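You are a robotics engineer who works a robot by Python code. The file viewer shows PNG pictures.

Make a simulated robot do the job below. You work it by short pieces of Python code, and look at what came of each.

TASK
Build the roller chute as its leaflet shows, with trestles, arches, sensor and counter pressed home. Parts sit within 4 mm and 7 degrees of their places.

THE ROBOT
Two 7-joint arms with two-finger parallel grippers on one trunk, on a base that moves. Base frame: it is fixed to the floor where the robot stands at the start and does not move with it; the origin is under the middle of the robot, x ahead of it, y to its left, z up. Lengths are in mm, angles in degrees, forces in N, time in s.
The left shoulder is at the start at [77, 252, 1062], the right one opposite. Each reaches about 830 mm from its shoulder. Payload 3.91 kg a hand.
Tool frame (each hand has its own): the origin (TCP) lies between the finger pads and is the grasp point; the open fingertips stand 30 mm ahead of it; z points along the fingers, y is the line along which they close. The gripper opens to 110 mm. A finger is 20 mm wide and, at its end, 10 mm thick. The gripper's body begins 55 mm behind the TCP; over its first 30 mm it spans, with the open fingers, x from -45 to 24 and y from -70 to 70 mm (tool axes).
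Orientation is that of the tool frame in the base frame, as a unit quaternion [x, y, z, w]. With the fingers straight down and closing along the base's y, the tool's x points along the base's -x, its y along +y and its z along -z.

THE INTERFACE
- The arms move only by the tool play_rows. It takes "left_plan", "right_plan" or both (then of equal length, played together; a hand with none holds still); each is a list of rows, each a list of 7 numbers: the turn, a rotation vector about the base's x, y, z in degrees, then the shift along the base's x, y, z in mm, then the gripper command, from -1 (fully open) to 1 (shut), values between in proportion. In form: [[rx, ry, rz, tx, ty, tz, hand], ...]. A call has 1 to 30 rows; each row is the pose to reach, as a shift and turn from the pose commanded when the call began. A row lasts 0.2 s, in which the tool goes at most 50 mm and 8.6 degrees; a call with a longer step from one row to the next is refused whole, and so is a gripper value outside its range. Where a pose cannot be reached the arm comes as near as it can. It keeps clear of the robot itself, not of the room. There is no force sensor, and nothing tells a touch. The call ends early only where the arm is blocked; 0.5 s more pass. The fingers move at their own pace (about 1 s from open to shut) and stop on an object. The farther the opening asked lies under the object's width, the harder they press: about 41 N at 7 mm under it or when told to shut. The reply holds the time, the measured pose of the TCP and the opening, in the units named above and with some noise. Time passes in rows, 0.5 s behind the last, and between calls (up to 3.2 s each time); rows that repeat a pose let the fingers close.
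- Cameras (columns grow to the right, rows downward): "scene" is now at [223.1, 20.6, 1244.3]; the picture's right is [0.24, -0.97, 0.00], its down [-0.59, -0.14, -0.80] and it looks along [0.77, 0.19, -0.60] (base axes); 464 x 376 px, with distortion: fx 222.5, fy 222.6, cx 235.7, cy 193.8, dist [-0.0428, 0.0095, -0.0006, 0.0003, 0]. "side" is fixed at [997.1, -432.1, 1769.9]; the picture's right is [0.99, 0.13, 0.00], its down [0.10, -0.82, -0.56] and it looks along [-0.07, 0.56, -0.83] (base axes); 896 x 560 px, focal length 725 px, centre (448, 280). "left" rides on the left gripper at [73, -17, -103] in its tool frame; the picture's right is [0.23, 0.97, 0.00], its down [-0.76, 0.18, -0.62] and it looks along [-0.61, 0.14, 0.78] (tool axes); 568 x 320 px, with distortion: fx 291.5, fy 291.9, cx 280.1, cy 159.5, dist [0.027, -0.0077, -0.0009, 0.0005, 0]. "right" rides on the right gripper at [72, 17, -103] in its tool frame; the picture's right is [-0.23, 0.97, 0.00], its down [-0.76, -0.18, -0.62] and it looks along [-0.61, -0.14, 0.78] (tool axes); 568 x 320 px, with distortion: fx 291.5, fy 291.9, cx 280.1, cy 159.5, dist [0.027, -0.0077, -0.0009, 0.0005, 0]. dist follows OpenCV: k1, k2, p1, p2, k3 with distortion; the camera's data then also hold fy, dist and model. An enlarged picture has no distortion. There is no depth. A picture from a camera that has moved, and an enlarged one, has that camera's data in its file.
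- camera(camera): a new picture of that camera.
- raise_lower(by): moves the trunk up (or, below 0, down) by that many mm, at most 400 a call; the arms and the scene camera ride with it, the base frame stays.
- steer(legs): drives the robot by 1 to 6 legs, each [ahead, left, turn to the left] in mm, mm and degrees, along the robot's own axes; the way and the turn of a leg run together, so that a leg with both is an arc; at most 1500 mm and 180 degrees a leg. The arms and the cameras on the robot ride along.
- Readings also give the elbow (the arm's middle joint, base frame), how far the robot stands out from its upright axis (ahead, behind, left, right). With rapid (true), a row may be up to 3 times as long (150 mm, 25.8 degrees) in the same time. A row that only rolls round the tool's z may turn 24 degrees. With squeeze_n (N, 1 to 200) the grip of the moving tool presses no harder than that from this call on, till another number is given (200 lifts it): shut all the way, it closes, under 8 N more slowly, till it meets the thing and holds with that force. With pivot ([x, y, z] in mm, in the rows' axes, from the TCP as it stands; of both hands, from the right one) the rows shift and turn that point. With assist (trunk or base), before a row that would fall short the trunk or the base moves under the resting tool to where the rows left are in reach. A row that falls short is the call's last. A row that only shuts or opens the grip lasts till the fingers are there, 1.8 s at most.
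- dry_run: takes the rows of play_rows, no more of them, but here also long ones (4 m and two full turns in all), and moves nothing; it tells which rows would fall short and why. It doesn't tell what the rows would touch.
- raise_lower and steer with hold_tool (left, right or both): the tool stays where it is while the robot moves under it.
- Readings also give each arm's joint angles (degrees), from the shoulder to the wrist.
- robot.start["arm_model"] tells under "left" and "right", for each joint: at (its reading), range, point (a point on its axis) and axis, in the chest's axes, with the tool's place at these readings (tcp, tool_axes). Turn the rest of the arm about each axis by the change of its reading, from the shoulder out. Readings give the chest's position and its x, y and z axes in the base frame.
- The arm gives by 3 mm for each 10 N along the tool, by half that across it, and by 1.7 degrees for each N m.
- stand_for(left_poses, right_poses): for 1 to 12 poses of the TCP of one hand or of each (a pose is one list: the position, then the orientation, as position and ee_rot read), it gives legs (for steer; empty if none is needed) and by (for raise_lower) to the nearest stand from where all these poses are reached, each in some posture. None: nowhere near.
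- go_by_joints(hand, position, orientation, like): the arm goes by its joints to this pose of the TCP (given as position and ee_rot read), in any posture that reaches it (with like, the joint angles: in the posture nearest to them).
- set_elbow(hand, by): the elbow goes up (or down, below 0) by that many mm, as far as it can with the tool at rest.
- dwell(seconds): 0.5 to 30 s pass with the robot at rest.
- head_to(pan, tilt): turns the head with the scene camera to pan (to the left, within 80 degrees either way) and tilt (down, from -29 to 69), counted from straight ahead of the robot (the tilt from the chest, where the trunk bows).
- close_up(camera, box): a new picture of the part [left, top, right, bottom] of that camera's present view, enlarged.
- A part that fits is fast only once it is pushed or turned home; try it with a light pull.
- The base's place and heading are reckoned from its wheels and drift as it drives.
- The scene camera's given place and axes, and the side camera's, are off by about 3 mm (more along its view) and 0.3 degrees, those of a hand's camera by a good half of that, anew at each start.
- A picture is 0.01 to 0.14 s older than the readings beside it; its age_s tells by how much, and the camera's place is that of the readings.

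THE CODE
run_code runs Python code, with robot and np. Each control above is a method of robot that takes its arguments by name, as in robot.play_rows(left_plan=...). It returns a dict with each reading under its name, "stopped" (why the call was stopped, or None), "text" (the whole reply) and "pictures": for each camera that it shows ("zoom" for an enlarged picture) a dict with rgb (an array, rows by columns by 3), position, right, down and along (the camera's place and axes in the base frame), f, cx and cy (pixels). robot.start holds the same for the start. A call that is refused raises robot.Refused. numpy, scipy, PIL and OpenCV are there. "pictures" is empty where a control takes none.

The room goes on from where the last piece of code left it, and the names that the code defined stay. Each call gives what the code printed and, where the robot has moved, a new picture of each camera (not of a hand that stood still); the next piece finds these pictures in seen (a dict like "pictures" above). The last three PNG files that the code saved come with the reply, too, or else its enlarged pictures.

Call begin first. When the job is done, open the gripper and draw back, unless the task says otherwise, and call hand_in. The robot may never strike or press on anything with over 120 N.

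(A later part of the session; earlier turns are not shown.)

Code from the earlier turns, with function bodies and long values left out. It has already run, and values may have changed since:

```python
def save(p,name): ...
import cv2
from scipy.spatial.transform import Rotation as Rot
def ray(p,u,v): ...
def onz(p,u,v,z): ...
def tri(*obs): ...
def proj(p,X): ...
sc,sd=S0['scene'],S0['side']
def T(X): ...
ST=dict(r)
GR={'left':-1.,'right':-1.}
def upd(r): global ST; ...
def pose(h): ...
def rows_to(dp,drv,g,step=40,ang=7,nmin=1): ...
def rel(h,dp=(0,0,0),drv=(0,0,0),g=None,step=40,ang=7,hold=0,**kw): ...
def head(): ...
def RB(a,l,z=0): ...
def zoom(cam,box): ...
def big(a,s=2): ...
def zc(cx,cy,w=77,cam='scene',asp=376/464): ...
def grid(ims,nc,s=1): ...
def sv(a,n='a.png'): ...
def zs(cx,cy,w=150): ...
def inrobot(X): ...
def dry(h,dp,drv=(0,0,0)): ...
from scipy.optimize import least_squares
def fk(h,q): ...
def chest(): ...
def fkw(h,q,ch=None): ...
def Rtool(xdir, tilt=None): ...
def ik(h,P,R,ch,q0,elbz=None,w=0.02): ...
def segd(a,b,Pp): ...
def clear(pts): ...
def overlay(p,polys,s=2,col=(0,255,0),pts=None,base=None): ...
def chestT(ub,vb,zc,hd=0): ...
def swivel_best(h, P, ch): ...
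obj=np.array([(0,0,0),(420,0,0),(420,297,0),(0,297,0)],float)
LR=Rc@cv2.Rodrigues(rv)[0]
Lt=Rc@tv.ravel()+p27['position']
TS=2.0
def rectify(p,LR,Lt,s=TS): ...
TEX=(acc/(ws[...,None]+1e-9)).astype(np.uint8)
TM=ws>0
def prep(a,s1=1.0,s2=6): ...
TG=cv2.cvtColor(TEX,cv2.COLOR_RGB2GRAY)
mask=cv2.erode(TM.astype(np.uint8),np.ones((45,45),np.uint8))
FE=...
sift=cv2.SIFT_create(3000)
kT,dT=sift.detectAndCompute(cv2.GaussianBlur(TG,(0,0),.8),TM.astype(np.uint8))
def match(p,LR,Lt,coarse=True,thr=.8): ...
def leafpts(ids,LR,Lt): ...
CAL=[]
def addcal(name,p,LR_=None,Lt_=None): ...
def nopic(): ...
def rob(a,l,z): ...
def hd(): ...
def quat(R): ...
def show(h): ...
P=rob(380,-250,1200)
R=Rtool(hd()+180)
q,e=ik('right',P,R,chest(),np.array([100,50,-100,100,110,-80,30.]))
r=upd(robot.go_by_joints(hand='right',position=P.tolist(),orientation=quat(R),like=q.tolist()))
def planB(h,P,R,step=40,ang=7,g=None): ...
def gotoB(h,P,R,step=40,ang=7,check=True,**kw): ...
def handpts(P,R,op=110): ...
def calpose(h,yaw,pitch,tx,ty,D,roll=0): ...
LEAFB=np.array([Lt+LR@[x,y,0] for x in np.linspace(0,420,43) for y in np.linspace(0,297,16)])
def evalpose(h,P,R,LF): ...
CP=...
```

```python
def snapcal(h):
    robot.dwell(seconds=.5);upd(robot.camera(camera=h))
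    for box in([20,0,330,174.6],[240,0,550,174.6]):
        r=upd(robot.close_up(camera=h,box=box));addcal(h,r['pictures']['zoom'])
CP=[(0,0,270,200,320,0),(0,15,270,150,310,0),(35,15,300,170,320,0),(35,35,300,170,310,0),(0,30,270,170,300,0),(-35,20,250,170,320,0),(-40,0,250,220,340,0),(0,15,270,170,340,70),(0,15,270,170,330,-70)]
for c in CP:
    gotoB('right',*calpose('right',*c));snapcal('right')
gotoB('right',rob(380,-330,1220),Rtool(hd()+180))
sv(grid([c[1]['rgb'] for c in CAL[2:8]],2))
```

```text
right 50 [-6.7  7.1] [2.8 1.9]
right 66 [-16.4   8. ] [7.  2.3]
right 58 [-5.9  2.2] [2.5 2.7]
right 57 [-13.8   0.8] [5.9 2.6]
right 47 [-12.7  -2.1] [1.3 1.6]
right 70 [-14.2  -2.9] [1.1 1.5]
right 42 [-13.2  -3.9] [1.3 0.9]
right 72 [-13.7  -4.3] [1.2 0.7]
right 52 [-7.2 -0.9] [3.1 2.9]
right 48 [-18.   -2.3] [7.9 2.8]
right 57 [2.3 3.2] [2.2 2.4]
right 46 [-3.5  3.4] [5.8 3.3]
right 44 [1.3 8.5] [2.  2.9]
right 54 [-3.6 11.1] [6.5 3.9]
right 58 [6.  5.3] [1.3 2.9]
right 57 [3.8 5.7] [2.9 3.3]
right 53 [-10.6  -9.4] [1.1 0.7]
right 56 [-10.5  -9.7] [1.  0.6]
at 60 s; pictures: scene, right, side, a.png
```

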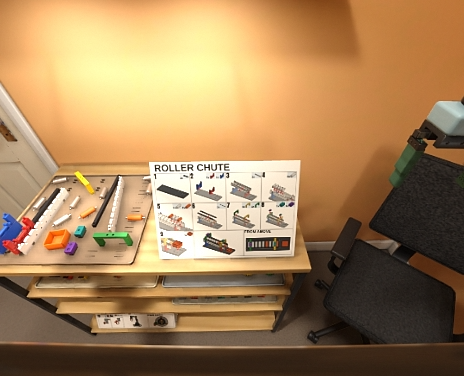

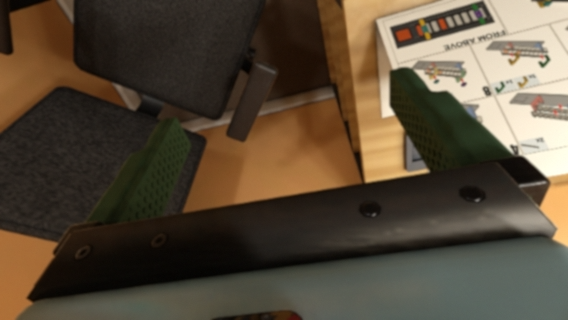

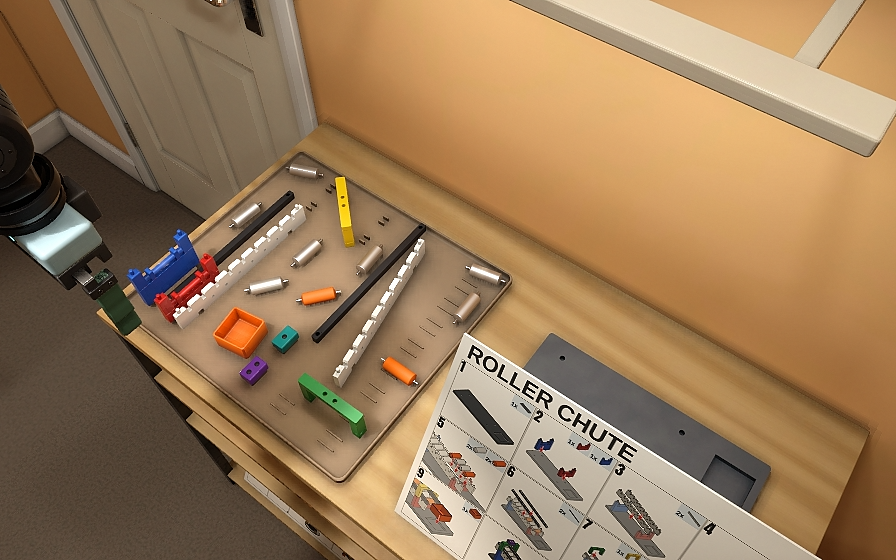

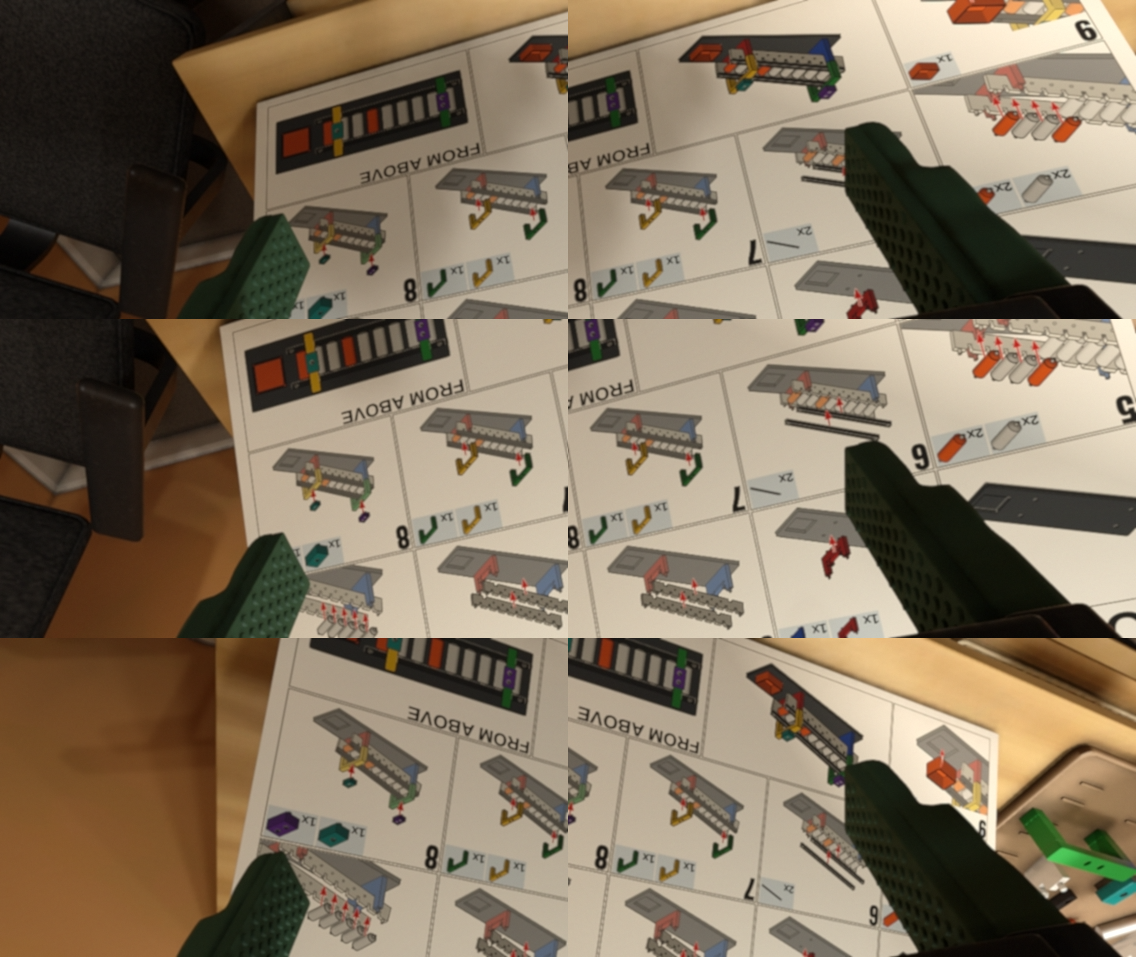

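```python
CPL=[(0,0,150,200,330,0),(0,15,150,150,310,0),(-35,15,120,170,320,0),(-35,35,120,170,310,0),(0,30,150,170,300,0),(25,20,150,170,330,0),(0,15,150,170,340,-70),(0,15,150,170,330,70)]
gotoB('left',rob(370,250,1200),Rtool(hd()+180))
for c in CPL:
    P,R=calpose('left',*c);ev=evalpose('left',P,R,LEAFB);print(ev[:4])
    if ev[2]<70 or ev[3]<120: continue
    try: gotoB('left',P,R);snapcal('left')
    except RuntimeError as e: print(e)
gotoB('left',rob(370,380,1220),Rtool(hd()+180))
def leafzoom(cam,pics=None):
    p=upd(robot.camera(camera=cam))['pictures'][cam]
    uv=proj(p,LEAFB);a=np.clip(uv.min(0)-8,0,None);b=np.minimum(uv.max(0)+8,[p['rgb'].shape[1],p['rgb'].shape[0]])
    return upd(robot.close_up(camera=cam,box=[float(a[0]),float(a[1]),float(b[0]),float(b[1])]))['pictures']['zoom']
for pan,tilt in[(-25,30),(25,30),(25,55),(-25,55),(0,25),(0,45)]:
    upd(robot.head_to(pan=pan,tilt=tilt));robot.dwell(seconds=.5);addcal('scene',leafzoom('scene'))
nopic()
```

```text
(array([-65., 146.,  78., 110., 101., -74.,  74.]), np.float64(42.6), 136, 292)
dry: left hand would fall short: row 5, 6 (row 5: joint 1, 2 at its end (1 is at the shoulder); short by 29.0 mm and 0.0 degrees; another posture of the arm reaches the last pose; with assist the robot looks for a place from which the rows are in reach)
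(array([-65., 146.,  79., 119.,  85., -75.,  86.]), np.float64(28.5), 144, 323)
dry: left hand would fall short: row 5, 6 (row 5: joint 1, 2 at its end (1 is at the shoulder); short by 10.0 mm and 1.0 degrees; another posture of the arm reaches the last pose; with assist the robot looks for a place from which the rows are in reach)
(array([-39., 144.,  43., 122., 102., -47.,  37.]), np.float64(0.0), 112, 306)
left 66 [-3.2  1.1] [3.1 1.8]
left 37 [-8.9  1.6] [2.5 2. ]
(array([-58., 120.,  51., 139.,  52., -46.,  59.]), np.float64(0.0), 112, 329)
left 77 [-3.6 -4.3] [2.9 1.6]
left 32 [-9.5 -5.6] [2.4 1.3]
(array([-65., 146.,  67., 134.,  59., -71., 107.]), np.float64(36.9), 149, 345)
dry: left hand would fall short: row 5, 6 (row 5: joint 1, 2 at its end (1 is at the shoulder); short by 14.0 mm and 4.0 degrees; another posture of the arm reaches the last pose; with assist the robot looks for a place from which the rows are in reach)
(array([-65., 146.,  78., 125.,  79., -72., 117.]), np.float64(89.0), 136, 341)
dry: left hand would fall short: row 5, 6, 7, 8, 9 (row 5: joint 1, 2 at its end (1 is at the shoulder); short by 8.0 mm and 2.0 degrees; another posture of the arm reaches the last pose; with assist the robot looks for a place from which the rows are in reach)
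(array([-65., 146.,  81., 116.,  86., -68., 153.]), np.float64(76.2), 94, 325)
dry: left hand would fall short: row 9, 10, 11, 12, 13, 14, 15 (row 9: joint 1, 2 at its end (1 is at the shoulder); short by 8.0 mm and 4.0 degrees; another posture of the arm reaches the last pose; with assist the robot looks for a place from which the rows are in reach)
(array([-50., 146.,  61., 119.,  93., -66.,  11.]), np.float64(0.0), 102, 316)
left 61 [-1.   1.2] [1.8 1.6]
left 44 [-5.3  2.1] [4.2 2.2]
scene 159 [-2.2 -3.5] [0.3 0.2]
scene 160 [-1.8  1.2] [0.3 0.3]
scene 160 [-0.4 -0.1] [0.3 0.4]
scene 160 [-1.  -4.7] [0.3 0.3]
scene 160 [-2.5 -1.2] [0.3 0.2]
scene 160 [-1.2 -2.3] [0.3 0.2]
at 82 s; pictures: scene, left, side, n.png
```

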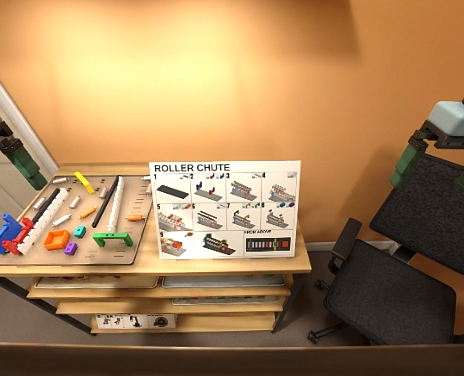

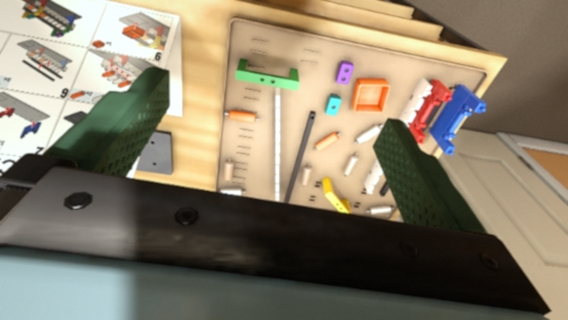

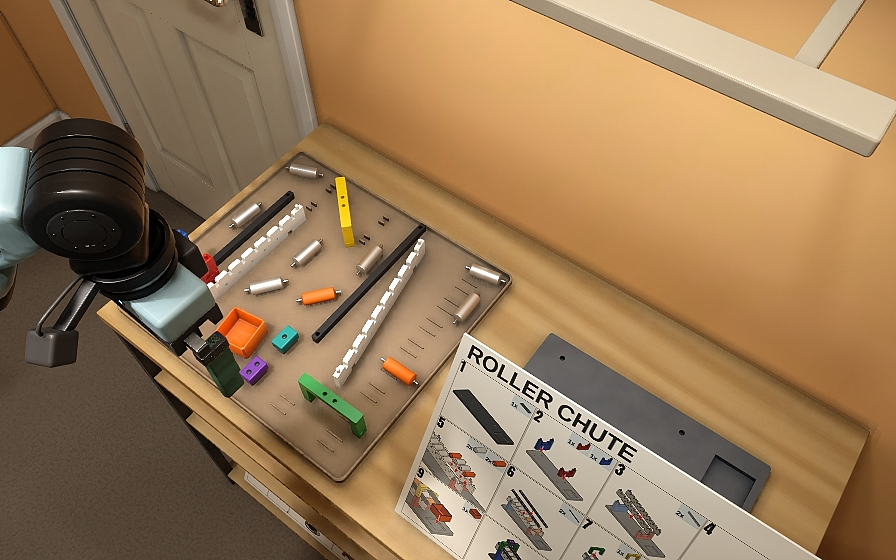

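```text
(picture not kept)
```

```python
P=rob(380,300,1220);R=Rtool(hd()+180)
q,e=ik('left',P,R,chest(),np.array([121,55,-93,116,109,-98,62.]));print(q,e,inrobot(fkw('left',q)[2][3]),ST['left_joint angles'])
r=upd(robot.go_by_joints(hand='left',position=P.tolist(),orientation=quat(R),like=q.tolist()));show('left')
for c in [CPL[i] for i in(0,1,4,5,6)]:
    P,R=calpose('left',*c);ev=evalpose('left',P,R,LEAFB);print(ev[:4])
    if ev[2]<70 or ev[3]<120 or ev[1]>1: continue
    try: gotoB('left',P,R);snapcal('left')
    except RuntimeError as e: print(e)
gotoB('left',rob(370,380,1220),Rtool(hd()+180))
nopic()
```

```text
[ 123.5   60.4  -91.9  114.   109.4 -102.7   55.5] 0.0012150589066137073 [ 188.2  529.2 1332.8] [-24.7, 113.8, 49.8, 112.3, 113.1, -94.7, 39.0]
left [ 804.8 -195.2 1218.7] open 109.6 q [-8.9, 133.8, 32.9, 114.9, 128.8, -77.6, 41.4] elbow [518.2, -300.4, 1456.1]
(array([-65., 146.,  84., 111.,  99., -80.,  77.]), np.float64(37.6), 136, 288)
(array([-65., 146.,  86., 120.,  84., -81.,  87.]), np.float64(25.0), 144, 320)
(array([-65., 146.,  74., 136.,  60., -78., 106.]), np.float64(29.8), 149, 344)
(array([-65., 146.,  84., 126.,  79., -78., 117.]), np.float64(84.2), 136, 335)
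(array([-65., 146.,  88., 117.,  85., -74., 154.]), np.float64(71.7), 94, 320)
at 89 s; pictures: scene, side, n.png
```

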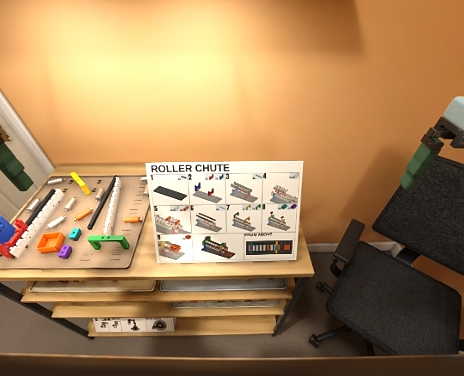

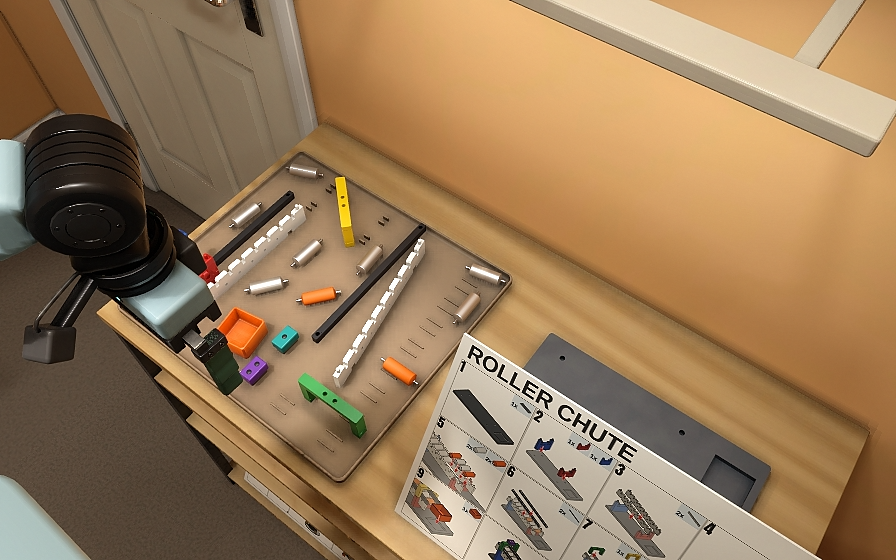

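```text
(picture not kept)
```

```python
print(r['text'])
P=rob(340,540,1150);R=Rtool(hd()+180)
gotoB('left',P,R);show('left')
q,e=ik('left',P,R,chest(),np.array([100,80,-80,100,100,-95,20.]));print(q,e,inrobot(fkw('left',q)[2][3]))
r=upd(robot.go_by_joints(hand='left',position=P.tolist(),orientation=quat(R),like=q.tolist()));show('left')
nopic()
```

```text
time_s: 88.0
left_position: [804.8, -195.2, 1218.7]
left_ee_rot: [-0.476, 0.879, 0.0, 0.001]
left_opening: 109.6
left_joint angles: [-8.9, 133.8, 32.9, 114.9, 128.8, -77.6, 41.4]
left_elbow: [518.2, -300.4, 1456.1]
right_position: [1332.1, -540.1, 1220.3]
right_ee_rot: [-0.472, 0.882, -0.003, -0.001]
right_opening: 109.9
right_joint angles: [127.7, 65.3, -90.0, 113.6, 109.6, -106.9, 51.6]
right_elbow: [1395.0, -829.6, 1311.1]
trunk travel left (down, up): [-508.0, 6.0]
robot x, y, heading: [847.3, -677.5, 56.7]
stands out: [428.0, 280.0, 562.0, 610.0]
chest position: [848.5, -671.7, 1244.6]
chest axes: [[0.5355, 0.8174, -0.2124], [-0.8365, 0.548, 0.0001], [0.1165, 0.1776, 0.9772]]
head pan, tilt: [0.0, 44.9]
left [ 582.3  -95.4 1149.5] open 109.6 q [26.8, 101.6, -7.5, 104.7, 102.9, -94.5, 13.0] elbow [381.5, -328.5, 1309.2]
[ 104.4   90.8  -75.3  105.1   94.5 -106.4   14.9] 0.0016068868772562998 [  48.2  586.8 1250.8]
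left [ 583.1  -95.6 1149.9] open 109.6 q [76.4, 91.2, -47.0, 105.2, 95.3, -106.0, 14.9] elbow [381.0, -316.0, 1252.4]
at 94 s; pictures: scene, left, side, n.png
```

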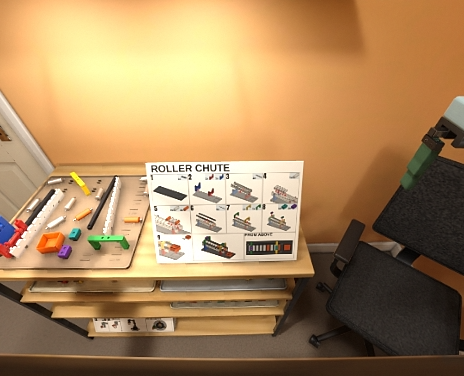

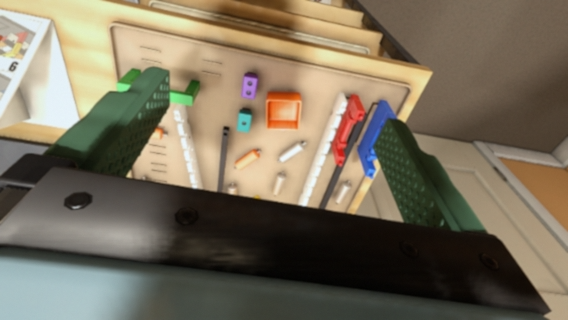

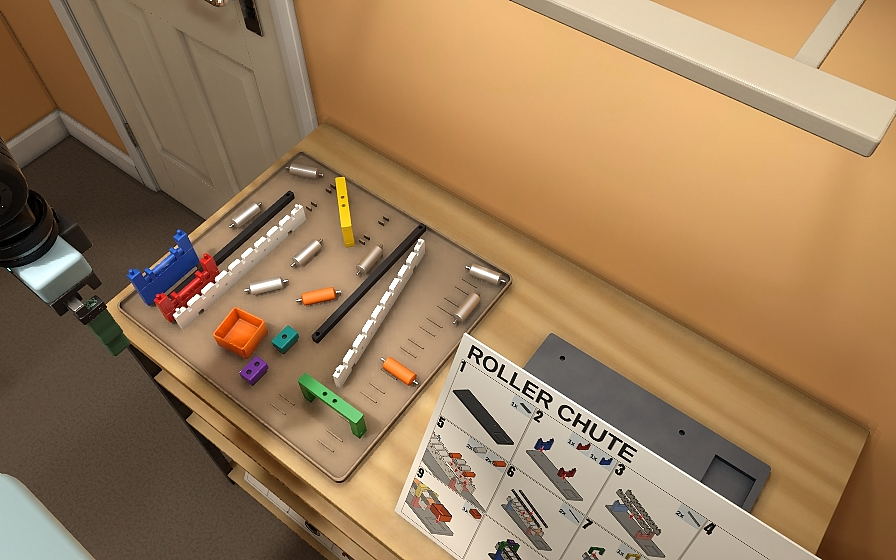

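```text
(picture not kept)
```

```python
gotoB('left',rob(420,400,1130),Rtool(hd()+180));show('left')
gotoB('left',rob(400,250,1130),Rtool(hd()+180));show('left')
for c in [CPL[i] for i in(0,1,4,5,6)]:
    P,R=calpose('left',*c);ev=evalpose('left',P,R,LEAFB);print(ev[:4])
    if ev[2]<70 or ev[3]<120 or ev[1]>1: continue
    try: gotoB('left',P,R);snapcal('left')
    except RuntimeError as e: print(e)
gotoB('left',rob(380,330,1180),Rtool(hd()+180));show('left')
def camR(p): return np.stack([p['right'],p['down'],p['along']],1)
def corr(p,c):
    R=camR(p);q=dict(p);R2=R@Rot.from_rotvec(np.radians(c[3:6])).as_matrix()
    q['position']=p['position']+R@c[:3];q['right'],q['down'],q['along']=R2.T
    return q
names=['right','left','scene','side']
def LP(x):
    t=FE/TS-[210,148]
    a=t[:,0];b=t[:,1]
    s=1+x[9]*a/1e4+x[10]*b/1e4
    a2=(a*(1+x[6]/100)+b*x[8]/100)/s;b2=b*(1+x[7]/100)/s
    R=Rot.from_rotvec(np.radians(x[3:6])).as_matrix()@LR
    return Lt+LR@[210,148,0]+x[:3]+a2[:,None]*R[:,0]+b2[:,None]*R[:,1]
def res(x,per=False):
    X=LP(x);out=[]
    for n,p,ids,uv,st in CAL:
        if not len(ids): out.append(np.zeros(0));continue
        k=names.index(n);q=corr(p,x[11+6*k:17+6*k])
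        d=(X[ids]-q['position'])@q['along']
        out.append(((proj(q,X[ids])-uv)*(d/p['f'])[:,None]).ravel())
    return out if per else np.concatenate(out)
s=least_squares(res,np.zeros(35),loss='soft_l1',f_scale=.3)
np.set_printoptions(precision=2)
print(s.x[:11]);[print(n,s.x[11+6*k:17+6*k]) for k,n in enumerate(names)]
print([(c[0][0],round(float(np.sqrt((e**2).mean())),2)) for c,e in zip(CAL,res(s.x,True))])
nopic()
```

```text
left [ 744.3 -107.1 1130.2] open 109.6 q [85.7, 67.6, -55.8, 107.5, 89.4, -110.0, 37.9] elbow [480.8, -230.4, 1217.7]
left [ 856.2 -205.3 1129.6] open 109.6 q [97.7, 53.3, -69.7, 117.8, 95.5, -106.0, 64.8] elbow [563.0, -192.9, 1233.7]
(array([  98.,   23.,  -76.,  103.,   89., -103.,   79.]), np.float64(0.0), 136, 278)
left 68 [-7.2  2.7] [3.  1.9]
left 44 [-12.3   0.7] [1.4 1.3]
(array([103.,  27., -82., 116.,  79., -97.,  88.]), np.float64(0.0), 144, 311)
left 60 [-8.9 -3.9] [2.6 1.7]
left 50 [-13.   -4.6] [1.3 1.3]
(array([ 98.,  27., -91., 133.,  56., -99., 103.]), np.float64(0.0), 149, 312)
left 50 [-8.2 -6.4] [2.8 1.4]
left 44 [-12.9  -7.2] [1.6 1. ]
(array([ 102.,   12.,  -83.,  112.,   74., -107.,  121.]), np.float64(0.0), 136, 294)
left 52 [-11.9  -8.6] [0.8 0.5]
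left 53 [-11.3  -8.4] [0.6 0.3]
(array([107.,  16., -83., 103.,  81., -96., 155.]), np.float64(0.0), 94, 310)
left 67 [ -4.7 -13.8] [0.8 1.4]
left 53 [ -4.5 -12.9] [0.7 0.8]
left [ 780.4 -179.1 1179.9] open 109.6 q [106.1, 65.9, -70.2, 117.3, 102.8, -109.2, 53.5] elbow [495.6, -221.1, 1260.3]
[ 7.56  0.65 -6.66  0.3  -0.17  0.33  0.8   1.02  0.33 -0.21 -0.23]
right [-0.7  -0.31 -4.42 -0.03 -0.03  0.11]
left [ 0.59 -0.73 -1.43 -0.17  0.    0.05]
scene [ 3.38  1.7   3.73 -0.15  0.34 -0.32]
side [ -1.43  20.47 -12.07  -0.03   1.07   1.76]
[('s', 0.15), ('s', 0.05), ('r', 0.56), ('r', 0.63), ('r', 0.96), ('r', 1.07), ('r', 0.28), ('r', 0.28), ('r', 0.67), ('r', 0.58), ('r', 0.6), ('r', 1.06), ('r', 0.58), ('r', 0.52), ('r', 0.53), ('r', 0.55), ('r', 0.56), ('r', 0.55), ('r', 1.0), ('r', 1.03), ('l', 0.41), ('l', 0.39), ('l', 1.0), ('l', 0.85), ('l', 0.8), ('l', 0.89), ('s', 0.19), ('s', 0.33), ('s', 0.44), ('s', 0.3), ('s', 0.15), ('s', 0.1), ('l', 1.19), ('l', 1.13), ('l', 0.59), ('l', 0.45), ('l', 0.35), ('l', 0.34), ('l', 0.22), ('l', 0.21), ('l', 0.54), ('l', 0.5)]
at 109 s; pictures: scene, left, side, n.png
```

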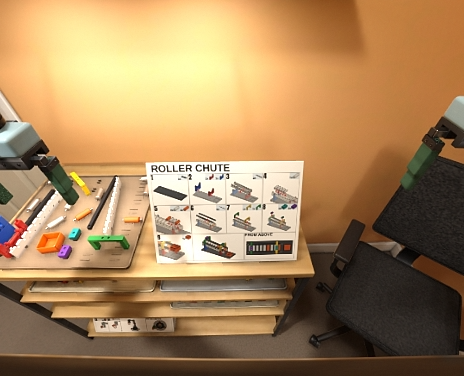

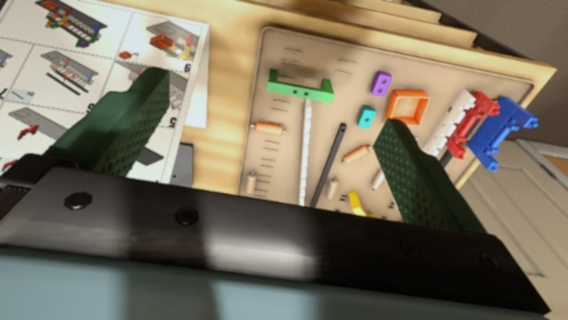

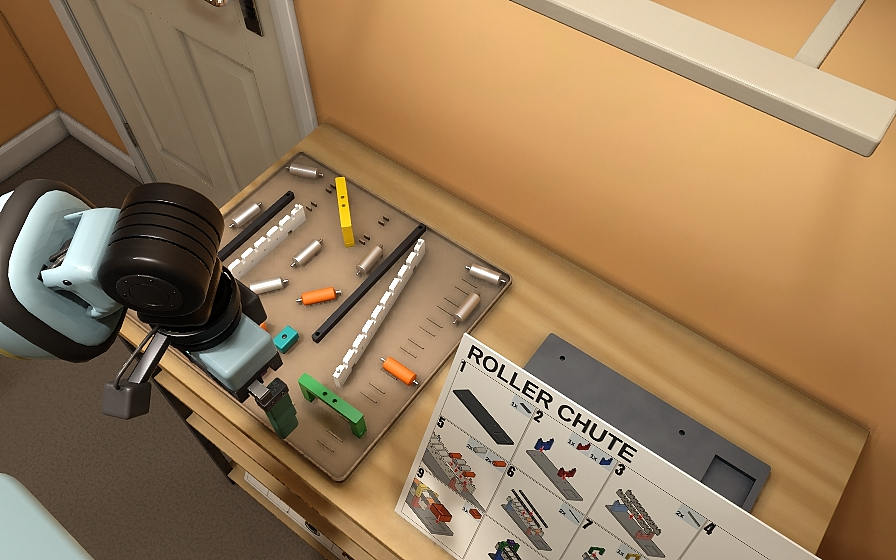

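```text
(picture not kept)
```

```python
def stch(st): return np.array(st['chest position']),np.array(st['chest axes']).T
def jcorr(h,st,dq):
    ch=stch(st);q=np.array(st[h+'_joint angles'])
    p0,R0,_=fkw(h,q,ch);p1,R1,_=fkw(h,q+dq,ch)
    D=R1@np.linalg.inv(R0);return D,p1-D@p0
def xf(p,D,t):
    q=dict(p);q['position']=D@p['position']+t
    for k in('right','down','along'): q[k]=D@p[k]
    return q
def res2(x,per=False,usef=1,usej=1):
    X=LP(x);out=[]
    for n,p,ids,uv,st in CAL:
        k=names.index(n);q=corr(p,x[11+6*k:17+6*k])
        q['f']=p['f']*(1+usef*x[35+k]/100)
        if k<2 and usej: q=xf(q,*jcorr(n,st,x[39+7*k:46+7*k]))
        d=(X[ids]-q['position'])@q['along']
        out.append(((proj(q,X[ids])-uv)*(d/p['f'])[:,None]).ravel())
    return out if per else np.concatenate(out+[x[35:39]*.5,x[39:]*2])
for uf,uj in((1,0),(0,1),(1,1)):
    s2=least_squares(lambda x:res2(x,False,uf,uj),np.r_[s.x,np.zeros(18)],loss='soft_l1',f_scale=.3)
    print(uf,uj,s2.cost);print(s2.x[:11]);[print(n,s2.x[11+6*k:17+6*k]) for k,n in enumerate(names)];print(s2.x[35:39],s2.x[39:46],s2.x[46:])
    print(' '.join(c[0][0]+'%.2f'%np.sqrt((e**2).mean()) for c,e in zip(CAL,res2(s2.x,True,uf,uj))))
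nopic()
```

```text
1 0 451.44975121160184
[ 7.55  0.63 -6.63  0.3  -0.21  0.3   0.8   1.03  0.3  -0.2  -0.25]
right [-0.24 -0.8  -1.71 -0.12 -0.1   0.1 ]
left [ 0.96 -0.22 -3.98 -0.08 -0.06  0.03]
scene [ 3.39  1.58  4.97 -0.16  0.34 -0.32]
side [ -1.4   19.85 -13.82  -0.08   1.08   1.78]
[-0.89  0.83 -0.21  0.27] [0. 0. 0. 0. 0. 0. 0.] [0. 0. 0. 0. 0. 0. 0.]
s0.16 s0.04 r0.56 r0.68 r0.97 r1.03 r0.29 r0.29 r0.67 r0.62 r0.60 r1.13 r0.52 r0.51 r0.55 r0.58 r0.53 r0.55 r0.96 r0.96 l0.43 l0.39 l0.92 l0.83 l0.77 l0.94 s0.17 s0.32 s0.44 s0.29 s0.16 s0.11 l1.18 l1.14 l0.61 l0.45 l0.29 l0.34 l0.29 l0.24 l0.53 l0.48
0 1 275.1389587817832
[ 6.05  0.68 -7.55 -0.07 -0.15  0.22  0.76  0.85  0.19 -0.14 -0.16]
right [-0.8   0.85 -4.24  0.03 -0.01  0.46]
left [ 2.36 -0.24 -1.76 -0.08 -0.34 -0.18]
scene [ 2.86  1.65  4.48 -0.27  0.26 -0.37]
side [ -2.31  16.92 -10.29  -0.28   1.07   1.87]
[ 0.  0. -0.  0.] [-0.05 -0.51 -0.09 -0.36  0.16 -0.2  -0.1 ] [-0.09 -0.01 -0.03 -0.15  0.16 -0.17 -0.05]
s0.16 s0.05 r0.37 r0.46 r0.74 r0.80 r0.27 r0.27 r0.26 r0.30 r0.50 r0.65 r0.55 r0.54 r0.49 r0.42 r0.36 r0.30 r0.32 r0.37 l0.60 l0.44 l0.23 l0.19 l1.01 l1.09 s0.13 s0.08 s0.12 s0.08 s0.10 s0.09 l0.60 l0.53 l0.87 l0.86 l0.41 l0.34 l0.36 l0.29 l0.37 l0.29
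1 1 273.76727684950487
[ 6.04  0.64 -7.48 -0.09 -0.13  0.23  0.75  0.83  0.19 -0.14 -0.17]
right [-0.68  0.51 -2.74 -0.02 -0.02  0.45]
left [ 2.24 -0.32 -0.86 -0.09 -0.32 -0.17]
scene [ 2.89  1.58  4.99 -0.28  0.26 -0.37]
side [ -1.93  16.6  -10.76  -0.3    1.05   1.88]
[-0.51 -0.27 -0.09  0.08] [-0.04 -0.51 -0.09 -0.36  0.17 -0.2  -0.09] [-0.07 -0.01 -0.03 -0.15  0.17 -0.18 -0.05]
s0.16 s0.05 r0.37 r0.48 r0.74 r0.77 r0.27 r0.27 r0.27 r0.29 r0.49 r0.71 r0.52 r0.53 r0.49 r0.40 r0.36 r0.30 r0.33 r0.36 l0.60 l0.43 l0.23 l0.18 l1.03 l1.09 s0.13 s0.08 s0.12 s0.08 s0.10 s0.10 l0.60 l0.54 l0.87 l0.85 l0.44 l0.34 l0.33 l0.28 l0.37 l0.29
at 109 s; pictures: n.png
```

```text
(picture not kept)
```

```python
x=s2.x.copy();X=LP(x)
hc=[c for c in CAL if c[0] in('right','left')]
for i in range(0,len(hc),2):
    n,p,ids,uv,st=hc[i];k=names.index(n)
    P=np.array(st[n+'_position']);R=Rot.from_quat(st[n+'_ee_rot']).as_matrix()
    pf,Rf,_=fkw(n,st[n+'_joint angles'],stch(st))
    def f(c):
        o=[]
        for _,p,ids,uv,_ in hc[i:i+2]:
            D=Rot.from_rotvec(np.radians(c[3:])).as_matrix()
            q=xf(corr(p,s.x[11+6*k:17+6*k]),D,P-D@P+c[:3]);o.append((proj(q,X[ids])-uv).ravel())
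        return np.concatenate(o)
    t=least_squares(f,np.zeros(6),loss='soft_l1',f_scale=.5)
    Zr=Rot.from_euler('z',-hd(),degrees=True).as_matrix()
    print(n[0],'cam in tool',R.T@(p['position']-P),'fk',Zr@(pf-P),'pose err',Zr@t.x[:3],Zr@t.x[3:],'px %.2f'%t.fun.std())
nopic()
```

```text
r cam in tool [  71.42   16.73 -103.86] fk [-0.55  0.33 -0.25] pose err [-0.63  2.25 -0.89] [-0.09  0.17  0.  ] px 0.36
r cam in tool [  72.16   17.2  -104.74] fk [-0.63 -0.8   1.07] pose err [ 0.84  1.36 -0.06] [-0.05  0.13 -0.09] px 0.36
r cam in tool [  70.75   16.85 -103.78] fk [0.45 0.25 0.96] pose err [ 0.06  1.54 -0.13] [-0.05  0.25 -0.01] px 0.34
r cam in tool [  71.31   18.11 -103.18] fk [ 0.11  0.31 -0.12] pose err [ 0.01  1.27 -0.95] [-0.03  0.23 -0.03] px 0.34
r cam in tool [  72.13   17.59 -102.93] fk [-0.86  0.13  0.72] pose err [-1.68  1.79  0.84] [-0.04 -0.01  0.02] px 0.39
r cam in tool [  71.39   18.1  -105.42] fk [ 0.54 -0.59  1.46] pose err [-0.05  1.3  -1.07] [-0.15  0.29 -0.15] px 0.35
r cam in tool [  72.1    17.15 -103.1 ] fk [-0.2  -0.97 -1.15] pose err [-0.33  2.14 -1.39] [-0.17  0.22  0.  ] px 0.43
r cam in tool [  72.44   17.84 -103.71] fk [ 0.77  0.22 -0.97] pose err [-0.34  0.98 -1.17] [-0.07  0.23 -0.11] px 0.40
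r cam in tool [  72.7    16.09 -103.93] fk [ 0.82 -0.46 -0.39] pose err [-1.33  1.85 -1.28] [0.12 0.15 0.  ] px 0.33
l cam in tool [  72.7   -17.05 -102.58] fk [ 0.64 -0.77 -0.54] pose err [ 0.2   1.8  -0.57] [-0.11  0.42  0.01] px 0.30
l cam in tool [  72.82  -17.87 -103.26] fk [ 0.63  1.54 -1.35] pose err [ 1.56  2.58 -0.58] [-0.15  0.51 -0.08] px 0.26
l cam in tool [  73.07  -18.04 -102.27] fk [-0.16 -0.19 -0.89] pose err [ 1.06  0.05 -0.92] [-0.04  0.28  0.07] px 0.31
l cam in tool [  71.58  -16.6  -103.51] fk [0.02 0.23 0.8 ] pose err [-0.9   0.95 -0.33] [-0.2   0.35  0.05] px 0.27
l cam in tool [  72.74  -17.29 -104.29] fk [-0.05  1.39  1.37] pose err [ 0.55  2.14 -0.11] [-0.19  0.26 -0.03] px 0.29
l cam in tool [  71.96  -17.98 -103.04] fk [-1.51 -0.36 -0.04] pose err [-0.56  1.85 -0.25] [-0.19  0.3  -0.09] px 0.32
l cam in tool [  73.22  -17.32 -103.62] fk [-0.18 -0.19  1.04] pose err [-0.11  1.73 -0.73] [-0.1   0.17  0.02] px 0.29
l cam in tool [  72.73  -17.32 -102.73] fk [0.09 0.31 0.77] pose err [-0.36  1.61  0.12] [-0.1   0.03  0.04] px 0.28
at 109 s; pictures: n.png
```

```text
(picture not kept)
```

```python
np.set_printoptions(precision=3)
for i in range(6):
    r=robot.dwell(seconds=.5);r2=robot.camera(camera='left');r3=robot.close_up(camera='left',box=[100,0,400,169])
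    print(r['time_s'],r['left_position'],r['left_ee_rot'],r['left_joint angles'],r['chest position'])
    print('    ',r2.get('left_position'),r2['pictures']['left']['position'],r2['pictures']['left']['along'],r3['pictures']['zoom']['position'],r3['pictures']['zoom']['along'])
print(r2.keys(),r3.keys())
nopic()
```

```text
109.3 [780.9, -179.1, 1180.0] [-0.473, 0.881, -0.003, 0.003] [106.2, 65.7, -70.2, 117.3, 102.7, -109.3, 53.8] [849.4, -670.8, 1244.0]
     None [ 754.3 -247.9 1283.3] [ 0.224  0.581 -0.783] [ 754.3 -247.9 1283.3] [ 0.224  0.581 -0.783]
109.8 [779.9, -179.1, 1180.0] [-0.473, 0.881, -0.003, 0.003] [106.2, 65.7, -70.2, 117.3, 102.7, -109.3, 53.8] [849.4, -670.8, 1244.0]
     None [ 754.5 -248.  1283.3] [ 0.224  0.581 -0.782] [ 754.5 -248.  1283.3] [ 0.224  0.581 -0.782]
110.3 [779.9, -179.1, 1180.0] [-0.473, 0.881, -0.003, 0.003] [106.2, 65.7, -70.2, 117.3, 102.7, -109.3, 53.8] [849.4, -670.8, 1244.0]
     None [ 754.5 -248.  1283.3] [ 0.224  0.581 -0.782] [ 754.5 -248.  1283.3] [ 0.224  0.581 -0.782]
110.8 [779.9, -179.1, 1180.0] [-0.473, 0.881, -0.003, 0.003] [106.2, 65.7, -70.2, 117.3, 102.7, -109.3, 53.8] [849.4, -670.8, 1244.0]
     None [ 754.5 -247.9 1283.2] [ 0.224  0.581 -0.782] [ 754.5 -247.9 1283.2] [ 0.224  0.581 -0.782]
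111.3 [779.9, -179.1, 1180.0] [-0.473, 0.881, -0.003, 0.003] [106.2, 65.7, -70.2, 117.3, 102.7, -109.3, 53.8] [849.4, -670.8, 1244.0]
     None [ 754.5 -247.9 1283.2] [ 0.224  0.581 -0.782] [ 754.5 -247.9 1283.2] [ 0.224  0.581 -0.782]
111.8 [779.9, -179.1, 1180.0] [-0.473, 0.881, -0.003, 0.003] [106.2, 65.7, -70.2, 117.3, 102.7, -109.3, 53.8] [849.4, -670.8, 1244.0]
     None [ 754.5 -247.9 1283.3] [ 0.224  0.581 -0.782] [ 754.5 -247.9 1283.3] [ 0.224  0.581 -0.782]
dict_keys(['stopped', 'text', 'taken', 'pictures']) dict_keys(['stopped', 'text', '1.91 times; it has an f, cx and cy of its own', 'pictures'])
at 112 s; pictures: scene, side, n.png
```

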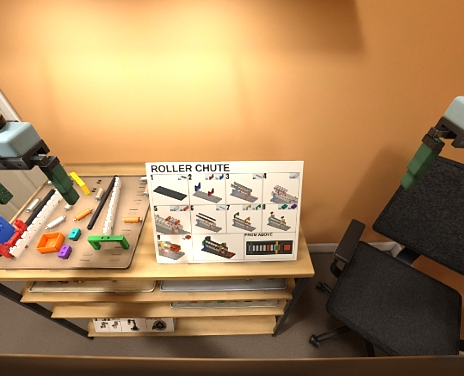

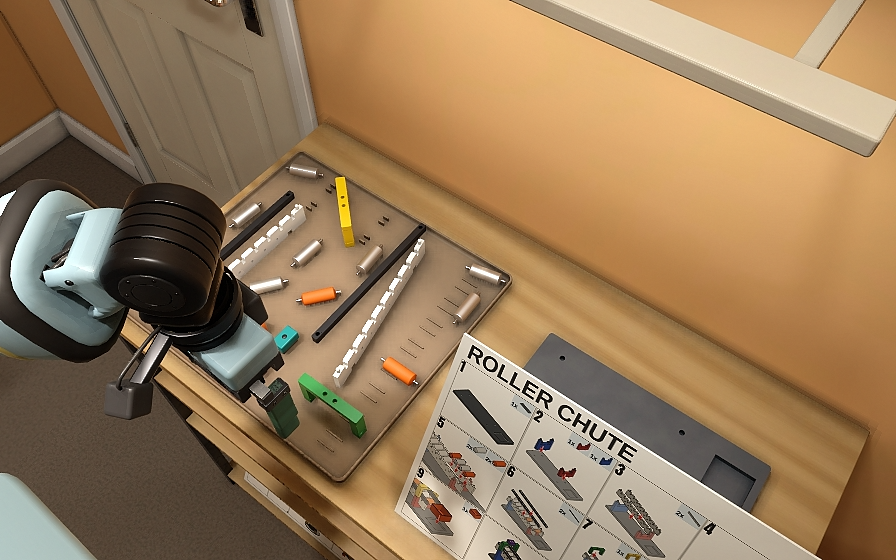

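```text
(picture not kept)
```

```python
from scipy.sparse import lil_matrix
NOM={}
for h in('right','left'):
    Ps=[];Rs=[]
    for n,p,ids,uv,st in hc[::2]:
        if n!=h: continue
        P=np.array(st[n+'_position']);R=Rot.from_quat(st[n+'_ee_rot']).as_matrix()
        Ps.append(R.T@(p['position']-P));Rs.append(R.T@camR(p))
    NOM[h]=(np.mean(Ps,0),Rot.from_matrix(np.array(Rs)).mean().as_matrix())
    print(h,NOM[h][0],NOM[h][1].T.ravel(),np.degrees((Rot.from_matrix(np.array(Rs))*Rot.from_matrix(NOM[h][1]).inv()).as_rotvec()).std(0))
vid={id(c):i//2 for i,c in enumerate(hc)};nv=len(hc)//2
def res3(x,per=False):
    X=LP(x);out=[]
    for c in CAL:
        n,p,ids,uv,st=c;k=names.index(n);q=corr(p,x[11+6*k:17+6*k])
        if k<2:
            e=x[35+6*vid[id(c)]:41+6*vid[id(c)]];D=Rot.from_rotvec(np.radians(e[3:])).as_matrix();P=np.array(st[n+'_position'])
            q=xf(q,D,P-D@P+e[:3])
        out.append(((proj(q,X[ids])-uv)/(1.0 if k!=2 else 2.0)).ravel())
    if per: return out
    pr=[x[35:].reshape(-1,6)/[.7,.7,.7,.1,.1,.1]]+[x[11+6*k:17+6*k]/np.array([1.8,1.8,4,.18,.18,.18]) for k in(0,1)]
    return np.concatenate(out+[a.ravel() for a in pr])
s3=least_squares(res3,np.r_[s.x,np.zeros(6*nv)])
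J=s3.jac;sig=np.sqrt(np.diag(np.linalg.inv(J.T@J)))
print(s3.x[:11]);[print(n,s3.x[11+6*k:17+6*k],sig[11+6*k:17+6*k]) for k,n in enumerate(names)]
print(s3.x[35:].reshape(-1,6).std(0))
CC={n:s3.x[11+6*k:17+6*k] for k,n in enumerate(names)}
def camintool(h):
    P,R=NOM[h];c=CC[h];return P+R@c[:3],R@Rot.from_rotvec(np.radians(c[3:])).as_matrix()
def intool(h,p):
    q=dict(p);P,R=camintool(h);q['position']=P;q['right'],q['down'],q['along']=R.T;return q
def box(x0,x1,y0,y1,z0,z1):
    L=[np.array([[x0,y0,zz],[x1,y0,zz],[x1,y1,zz],[x0,y1,zz],[x0,y0,zz]],float) for zz in(z0,z1)]
    return L+[np.array([[x,y,z0],[x,y,z1]],float) for x in(x0,x1) for y in(y0,y1)]
outs=[]
for h in('right','left'):
    r=upd(robot.dwell(seconds=.5));o=ST[h+'_opening']/2
    for sg in(1,-1):
        pn=robot.camera(camera=h)['pictures'][h];c=proj(intool(h,pn),[0,sg*(o+3),15])[0]
        p=intool(h,zoom(h,[c[0]-75,c[1]-42,c[0]+75,c[1]+42.5]))
        outs.append(overlay(p,box(-10,10,sg*o,sg*(o+10),-10,30),1.3))
sv(grid(outs,2))
```

```text
right [  71.822   17.296 -103.85 ] [-0.228  0.974  0.001 -0.761 -0.177 -0.624 -0.607 -0.143  0.782] [0.104 0.117 0.128]
left [  72.603  -17.434 -103.161] [ 0.227  0.974  0.    -0.762  0.177 -0.623 -0.607  0.141  0.782] [0.062 0.099 0.123]
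[ 7.189  1.128 -7.602  0.194 -0.263  0.236  0.894  1.183  0.197 -0.133 -0.233]
right [ 0.034 -0.852 -4.18  -0.03  -0.07   0.098] [0.412 0.485 0.423 0.057 0.06  0.047]
left [ 1.527 -0.279 -0.993  0.003 -0.028 -0.051] [0.434 0.505 0.437 0.06  0.062 0.048]
scene [ 3.308  1.496  4.169 -0.216  0.287 -0.34 ] [0.625 0.643 0.346 0.06  0.052 0.023]
side [ -1.842  18.693 -11.734  -0.119   1.09    1.835] [1.519 1.525 0.94  0.099 0.1   0.067]
[0.564 0.564 0.537 0.046 0.03  0.038]
at 113 s; pictures: scene, side, a.png
```

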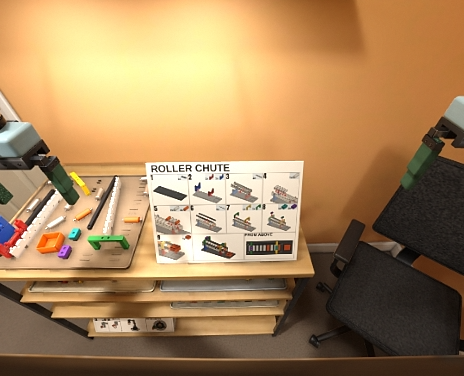

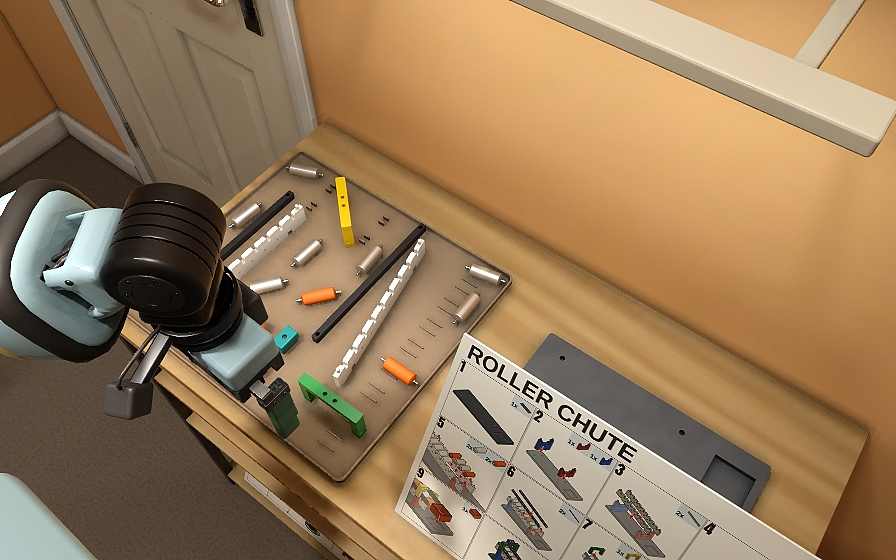

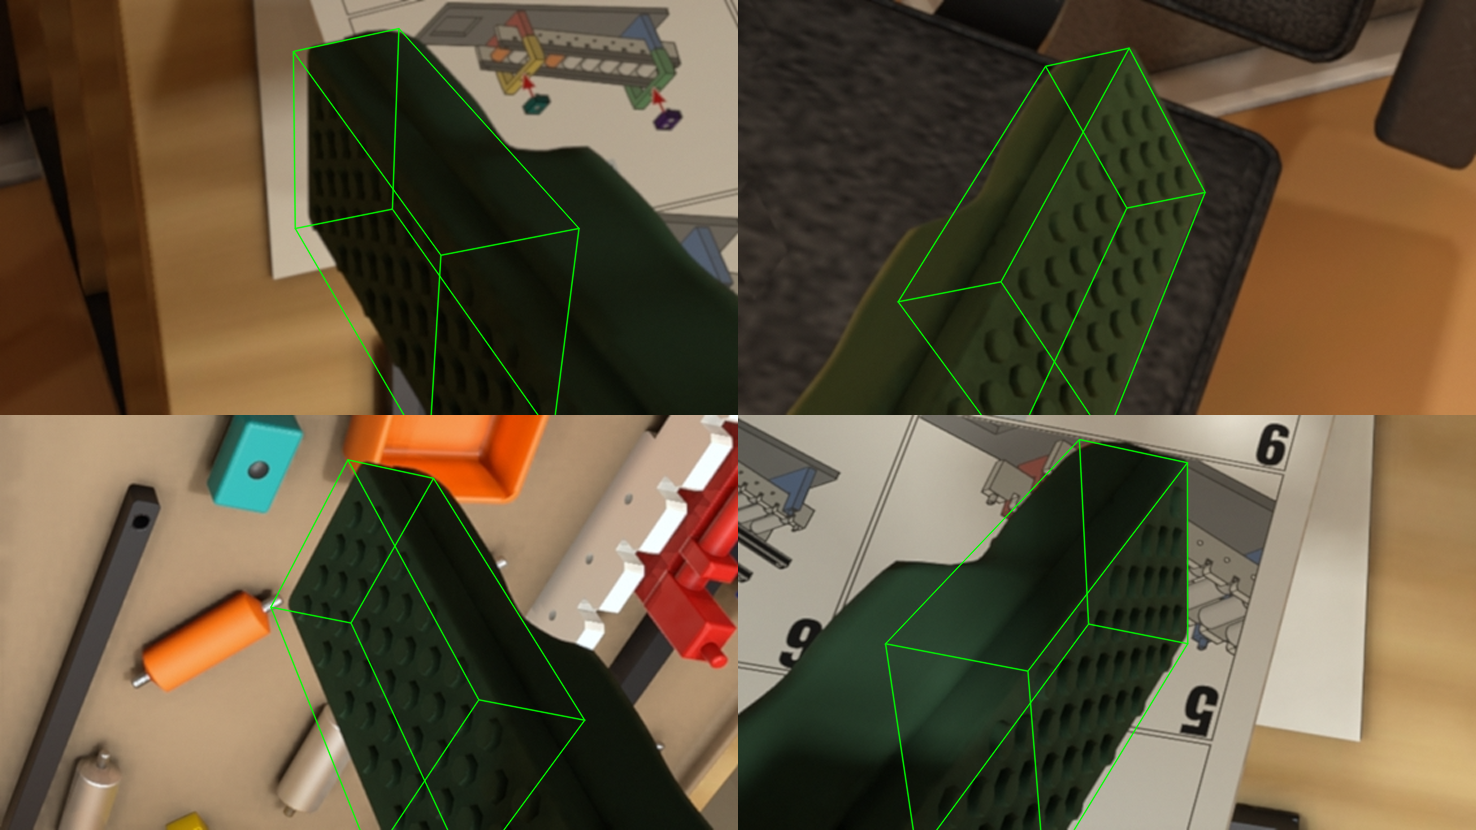

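```python
np.set_printoptions(precision=1)
def Rz(a): return Rot.from_euler('z',a,degrees=True).as_matrix()
def Ry(a): return Rot.from_euler('y',a,degrees=True).as_matrix()
def Rx(a): return Rot.from_euler('x',a,degrees=True).as_matrix()
XB=LP(s3.x)
A=np.c_[FE/TS,np.ones(len(FE))];M=np.linalg.lstsq(A,XB,rcond=None)[0]
th=-np.degrees(np.arctan2(M[0,1],M[0,0]));cB=np.array([210,148.5,1])@M
G=[th,np.array([784,119,cB[2]])-Rz(th)@cB]
def B2T(X): return np.array(X)@Rz(G[0]).T+G[1]
def T2B(X): return (np.array(X)-G[1])@Rz(G[0])
XT=B2T(XB);LRT=Rz(th)@np.stack([M[0],M[1],np.cross(M[0],M[1])],1);LtT=B2T(M[2])
LEAF=np.array([LtT+LRT@[x,y,0] for x in np.linspace(-2,422,43) for y in np.linspace(-2,297,16)])
print([LtT+LRT@c for c in obj],G)
SIDE=xf(corr(sd,CC['side']),Rz(G[0]),G[1]);print(SIDE['position'])
def fix(cam,p):
    if cam=='side':
        q=dict(p);q.update({k:SIDE[k] for k in('position','right','down','along')})
    else: q=xf(corr(p,CC[cam]),Rz(G[0]),G[1])
    q['cam']=cam;q['raw']=p
    if cam in('left','right'):
        Pc,Rc=camintool(cam);R=camR(q)@Rc.T;R=Rot.from_matrix(R).as_matrix();q['R']=R;q['P']=q['position']-R@Pc
    return q
SZ={'scene':(464,376),'side':(896,560),'left':(568,320),'right':(568,320)}
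def pic(cam,box=None):
    if box is None: return fix(cam,robot.camera(camera=cam)['pictures'][cam])
    return fix(cam,zoom(cam,box))
def look(cam,X,w=None,mm=None,p=None):
    p=p or pic(cam);X=np.atleast_2d(X);uv=proj(p,X);W,H=SZ[cam];c=(uv.min(0)+uv.max(0))/2
    if w is None:
        d=np.mean((X-p['position'])@p['along']);ext=uv.max(0)-uv.min(0)+(mm or 30)*p['f']/d
        w=max(ext[0],ext[1]*W/H)
    w=min(max(w,W/6),W);h=w*H/W
    c=np.clip(c,[w/2,h/2],[W-w/2,H-h/2])
    return pic(cam,[c[0]-w/2,c[1]-h/2,c[0]+w/2,c[1]+h/2])
def tool(h): p=pic(h);return p['P'],p['R']
def chT(): c,C=chest();return B2T(c),Rz(G[0])@C
def baseT(): return np.r_[B2T(list(ST['robot x, y, heading'][:2])+[0])[:2],hd()+G[0]-90]
def localize(cam='scene',verbose=True):
    for it in range(2):
        p=pic(cam);uv=proj(p,LEAF);W,H=SZ[cam]
        a=np.clip(uv.min(0)-15,0,None);b=np.minimum(uv.max(0)+15,[W,H])
        p=pic(cam,[a[0],a[1],b[0],b[1]]);ids,uv=match(p,LRT,LtT,thr=.75)
        if len(ids)<12: raise RuntimeError('few matches %d'%len(ids))
        c=p['position']
        def f(x):
            D=Rot.from_rotvec(np.radians(x[3:])).as_matrix()
            return np.r_[(proj(xf(p,D,c-D@c+x[:3]),XT[ids])-uv).ravel(),x[2]/.7*2,x[3:5]/.06*2]
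        t=least_squares(f,np.zeros(6),loss='soft_l1',f_scale=.7);x=t.x
        D=Rz(x[5]);G[0]+=x[5];G[1]=D@(G[1]-c)+c+[x[0],x[1],0]
        if verbose: print('loc',len(ids),x.round(2).tolist(),'px %.2f'%t.fun.std(),'base',baseT())
        if np.abs(x[:2]).max()<15 and abs(x[5])<2: break
def armpts(h): return fkw(h,ST[h+'_joint angles'],chT())[2]
def armclear(pts):
    d=pts[5]-pts[4];d/=np.linalg.norm(d)
    S=[(pts[5]-d*k,rr) for k,rr in((0,48),(50,45),(85,66),(120,64),(160,55),(200,45),(250,50))]+[(pts[3],62)]+[(pts[3]+(pts[1]-pts[3])*t,58) for t in(.15,.3,.45,.6)]
    return min(np.linalg.norm(LEAF-c,axis=1).min()-rr for c,rr in S)
def handclear(P,R): return min(np.linalg.norm(LEAF-x,axis=1).min() for x in handpts(P,R))
def settle(t=.5): return upd(robot.dwell(seconds=t))
def go(h,P,R=None,step=40,ang=7,fine=False,minc=15,**kw):
    P=np.array(P,float);P0,R0=tool(h)
    if R is None: R=R0
    drv=(Rot.from_matrix(R@R0.T)).as_rotvec();q=np.array(ST[h+'_joint angles']);ch=chT()
    n=int(max(1,np.linalg.norm(P-P0)/40,np.degrees(np.linalg.norm(drv))/15))
    for t in np.arange(1,n+1)/n:
        Pi=P0+(P-P0)*t;Ri=Rot.from_rotvec(drv*t).as_matrix()@R0
        q,e=ik(h,Pi,Ri,ch,q);c=min(armclear(fkw(h,q,ch)[2]),handclear(Pi,Ri))
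        if c<minc: raise RuntimeError('leaflet clearance %.0f at %s'%(c,Pi))
    for it in range(3):
        rows=rows_to((P-P0)@Rz(G[0]),np.degrees(Rot.from_matrix(R@R0.T).as_rotvec())@Rz(G[0]),GR[h],step,ang);more=len(rows)>30;rows=rows[:30]
        t=robot.dry_run(**{h+'_plan':rows})['text']
        if 'every row is in reach' not in t: raise RuntimeError('dry: '+t)
        r=upd(robot.play_rows(**{h+'_plan':rows},**kw))
        if r['stopped']: raise RuntimeError('stopped: '+str(r['stopped']))
        if not more and not fine: break
        if fine: settle()
        P0,R0=tool(h)
        if np.linalg.norm(P-P0)<.3 and np.degrees(Rot.from_matrix(R@R0.T).magnitude())<.1: break
    return r
def yawtilt(R): return np.degrees(Rot.from_matrix(R@Rtool(0).T).as_euler('ZYX'))
def where(h):
    P,R=tool(h);pts=armpts(h)
    print(h,P,'ypr',yawtilt(R).round(2).tolist(),'open',ST[h+'_opening'],'q',np.round(ST[h+'_joint angles']).astype(int).tolist(),'elb',pts[3].round(),'clr %.0f'%armclear(pts))
def drive(u,v,h=0,loc=True):
    b=baseT();d=Rz(-b[2]-90)[:2,:2]@(np.array([u,v])-b[:2]);legs=[]
    if np.linalg.norm(d)>3: legs.append([float(d[0]),float(d[1]),0])
    if abs(h-b[2])>1: legs.append([0,0,float(h-b[2])])
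    r=upd(robot.steer(legs=legs))
    if r['stopped']: print('STEER STOPPED',r['stopped'])
    settle()
    if loc: aimleaf();localize()
def aimhead(X):
    c,C=chT();p=pic('scene');d=C.T@(np.array(X)-p['position'])
    pan=np.degrees(np.arctan2(d[1],d[0]));tilt=np.degrees(np.arctan2(-d[2],np.hypot(d[0],d[1])))
    upd(robot.head_to(pan=float(np.clip(pan,-78,78)),tilt=float(np.clip(tilt,-25,68))));settle()
def aimleaf(): aimhead([760,150,990])
localize();where('left');where('right');print(chT())
nopic()
```

```text
[array([ 572. ,  194.3, 1064.5]), array([ 995.9,  194.3, 1063.5]), array([996. ,  43.7, 803.3]), array([572.1,  43.7, 804.3])] [np.float64(31.501670109744058), array([-287.1, -275. ,    0. ])]
[ 801.2 -140.8 1769.1]
loc 160 [0.26, 0.05, -0.06, -0.0, 0.0, 0.02] px 0.08 base [ 789.6 -409.9   -1.8]
left [ 472.   -18.9 1180. ] ypr [-92.06, 0.08, 0.47] open 109.6 q [106, 66, -70, 117, 103, -109, 54] elb [ 250. -206. 1260.] clr 338
right [1131.6  -41.  1220.4] ypr [-92.02, -0.37, 0.13] open 109.9 q [128, 65, -90, 114, 110, -107, 52] elb [1335. -250. 1311.] clr 389
(array([ 787.9, -403. , 1244. ]), array([[ 0. , -1. ,  0. ],
       [ 1. ,  0. ,  0.2],
       [-0.2,  0. ,  1. ]]))
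at 113 s; pictures: n.png
```

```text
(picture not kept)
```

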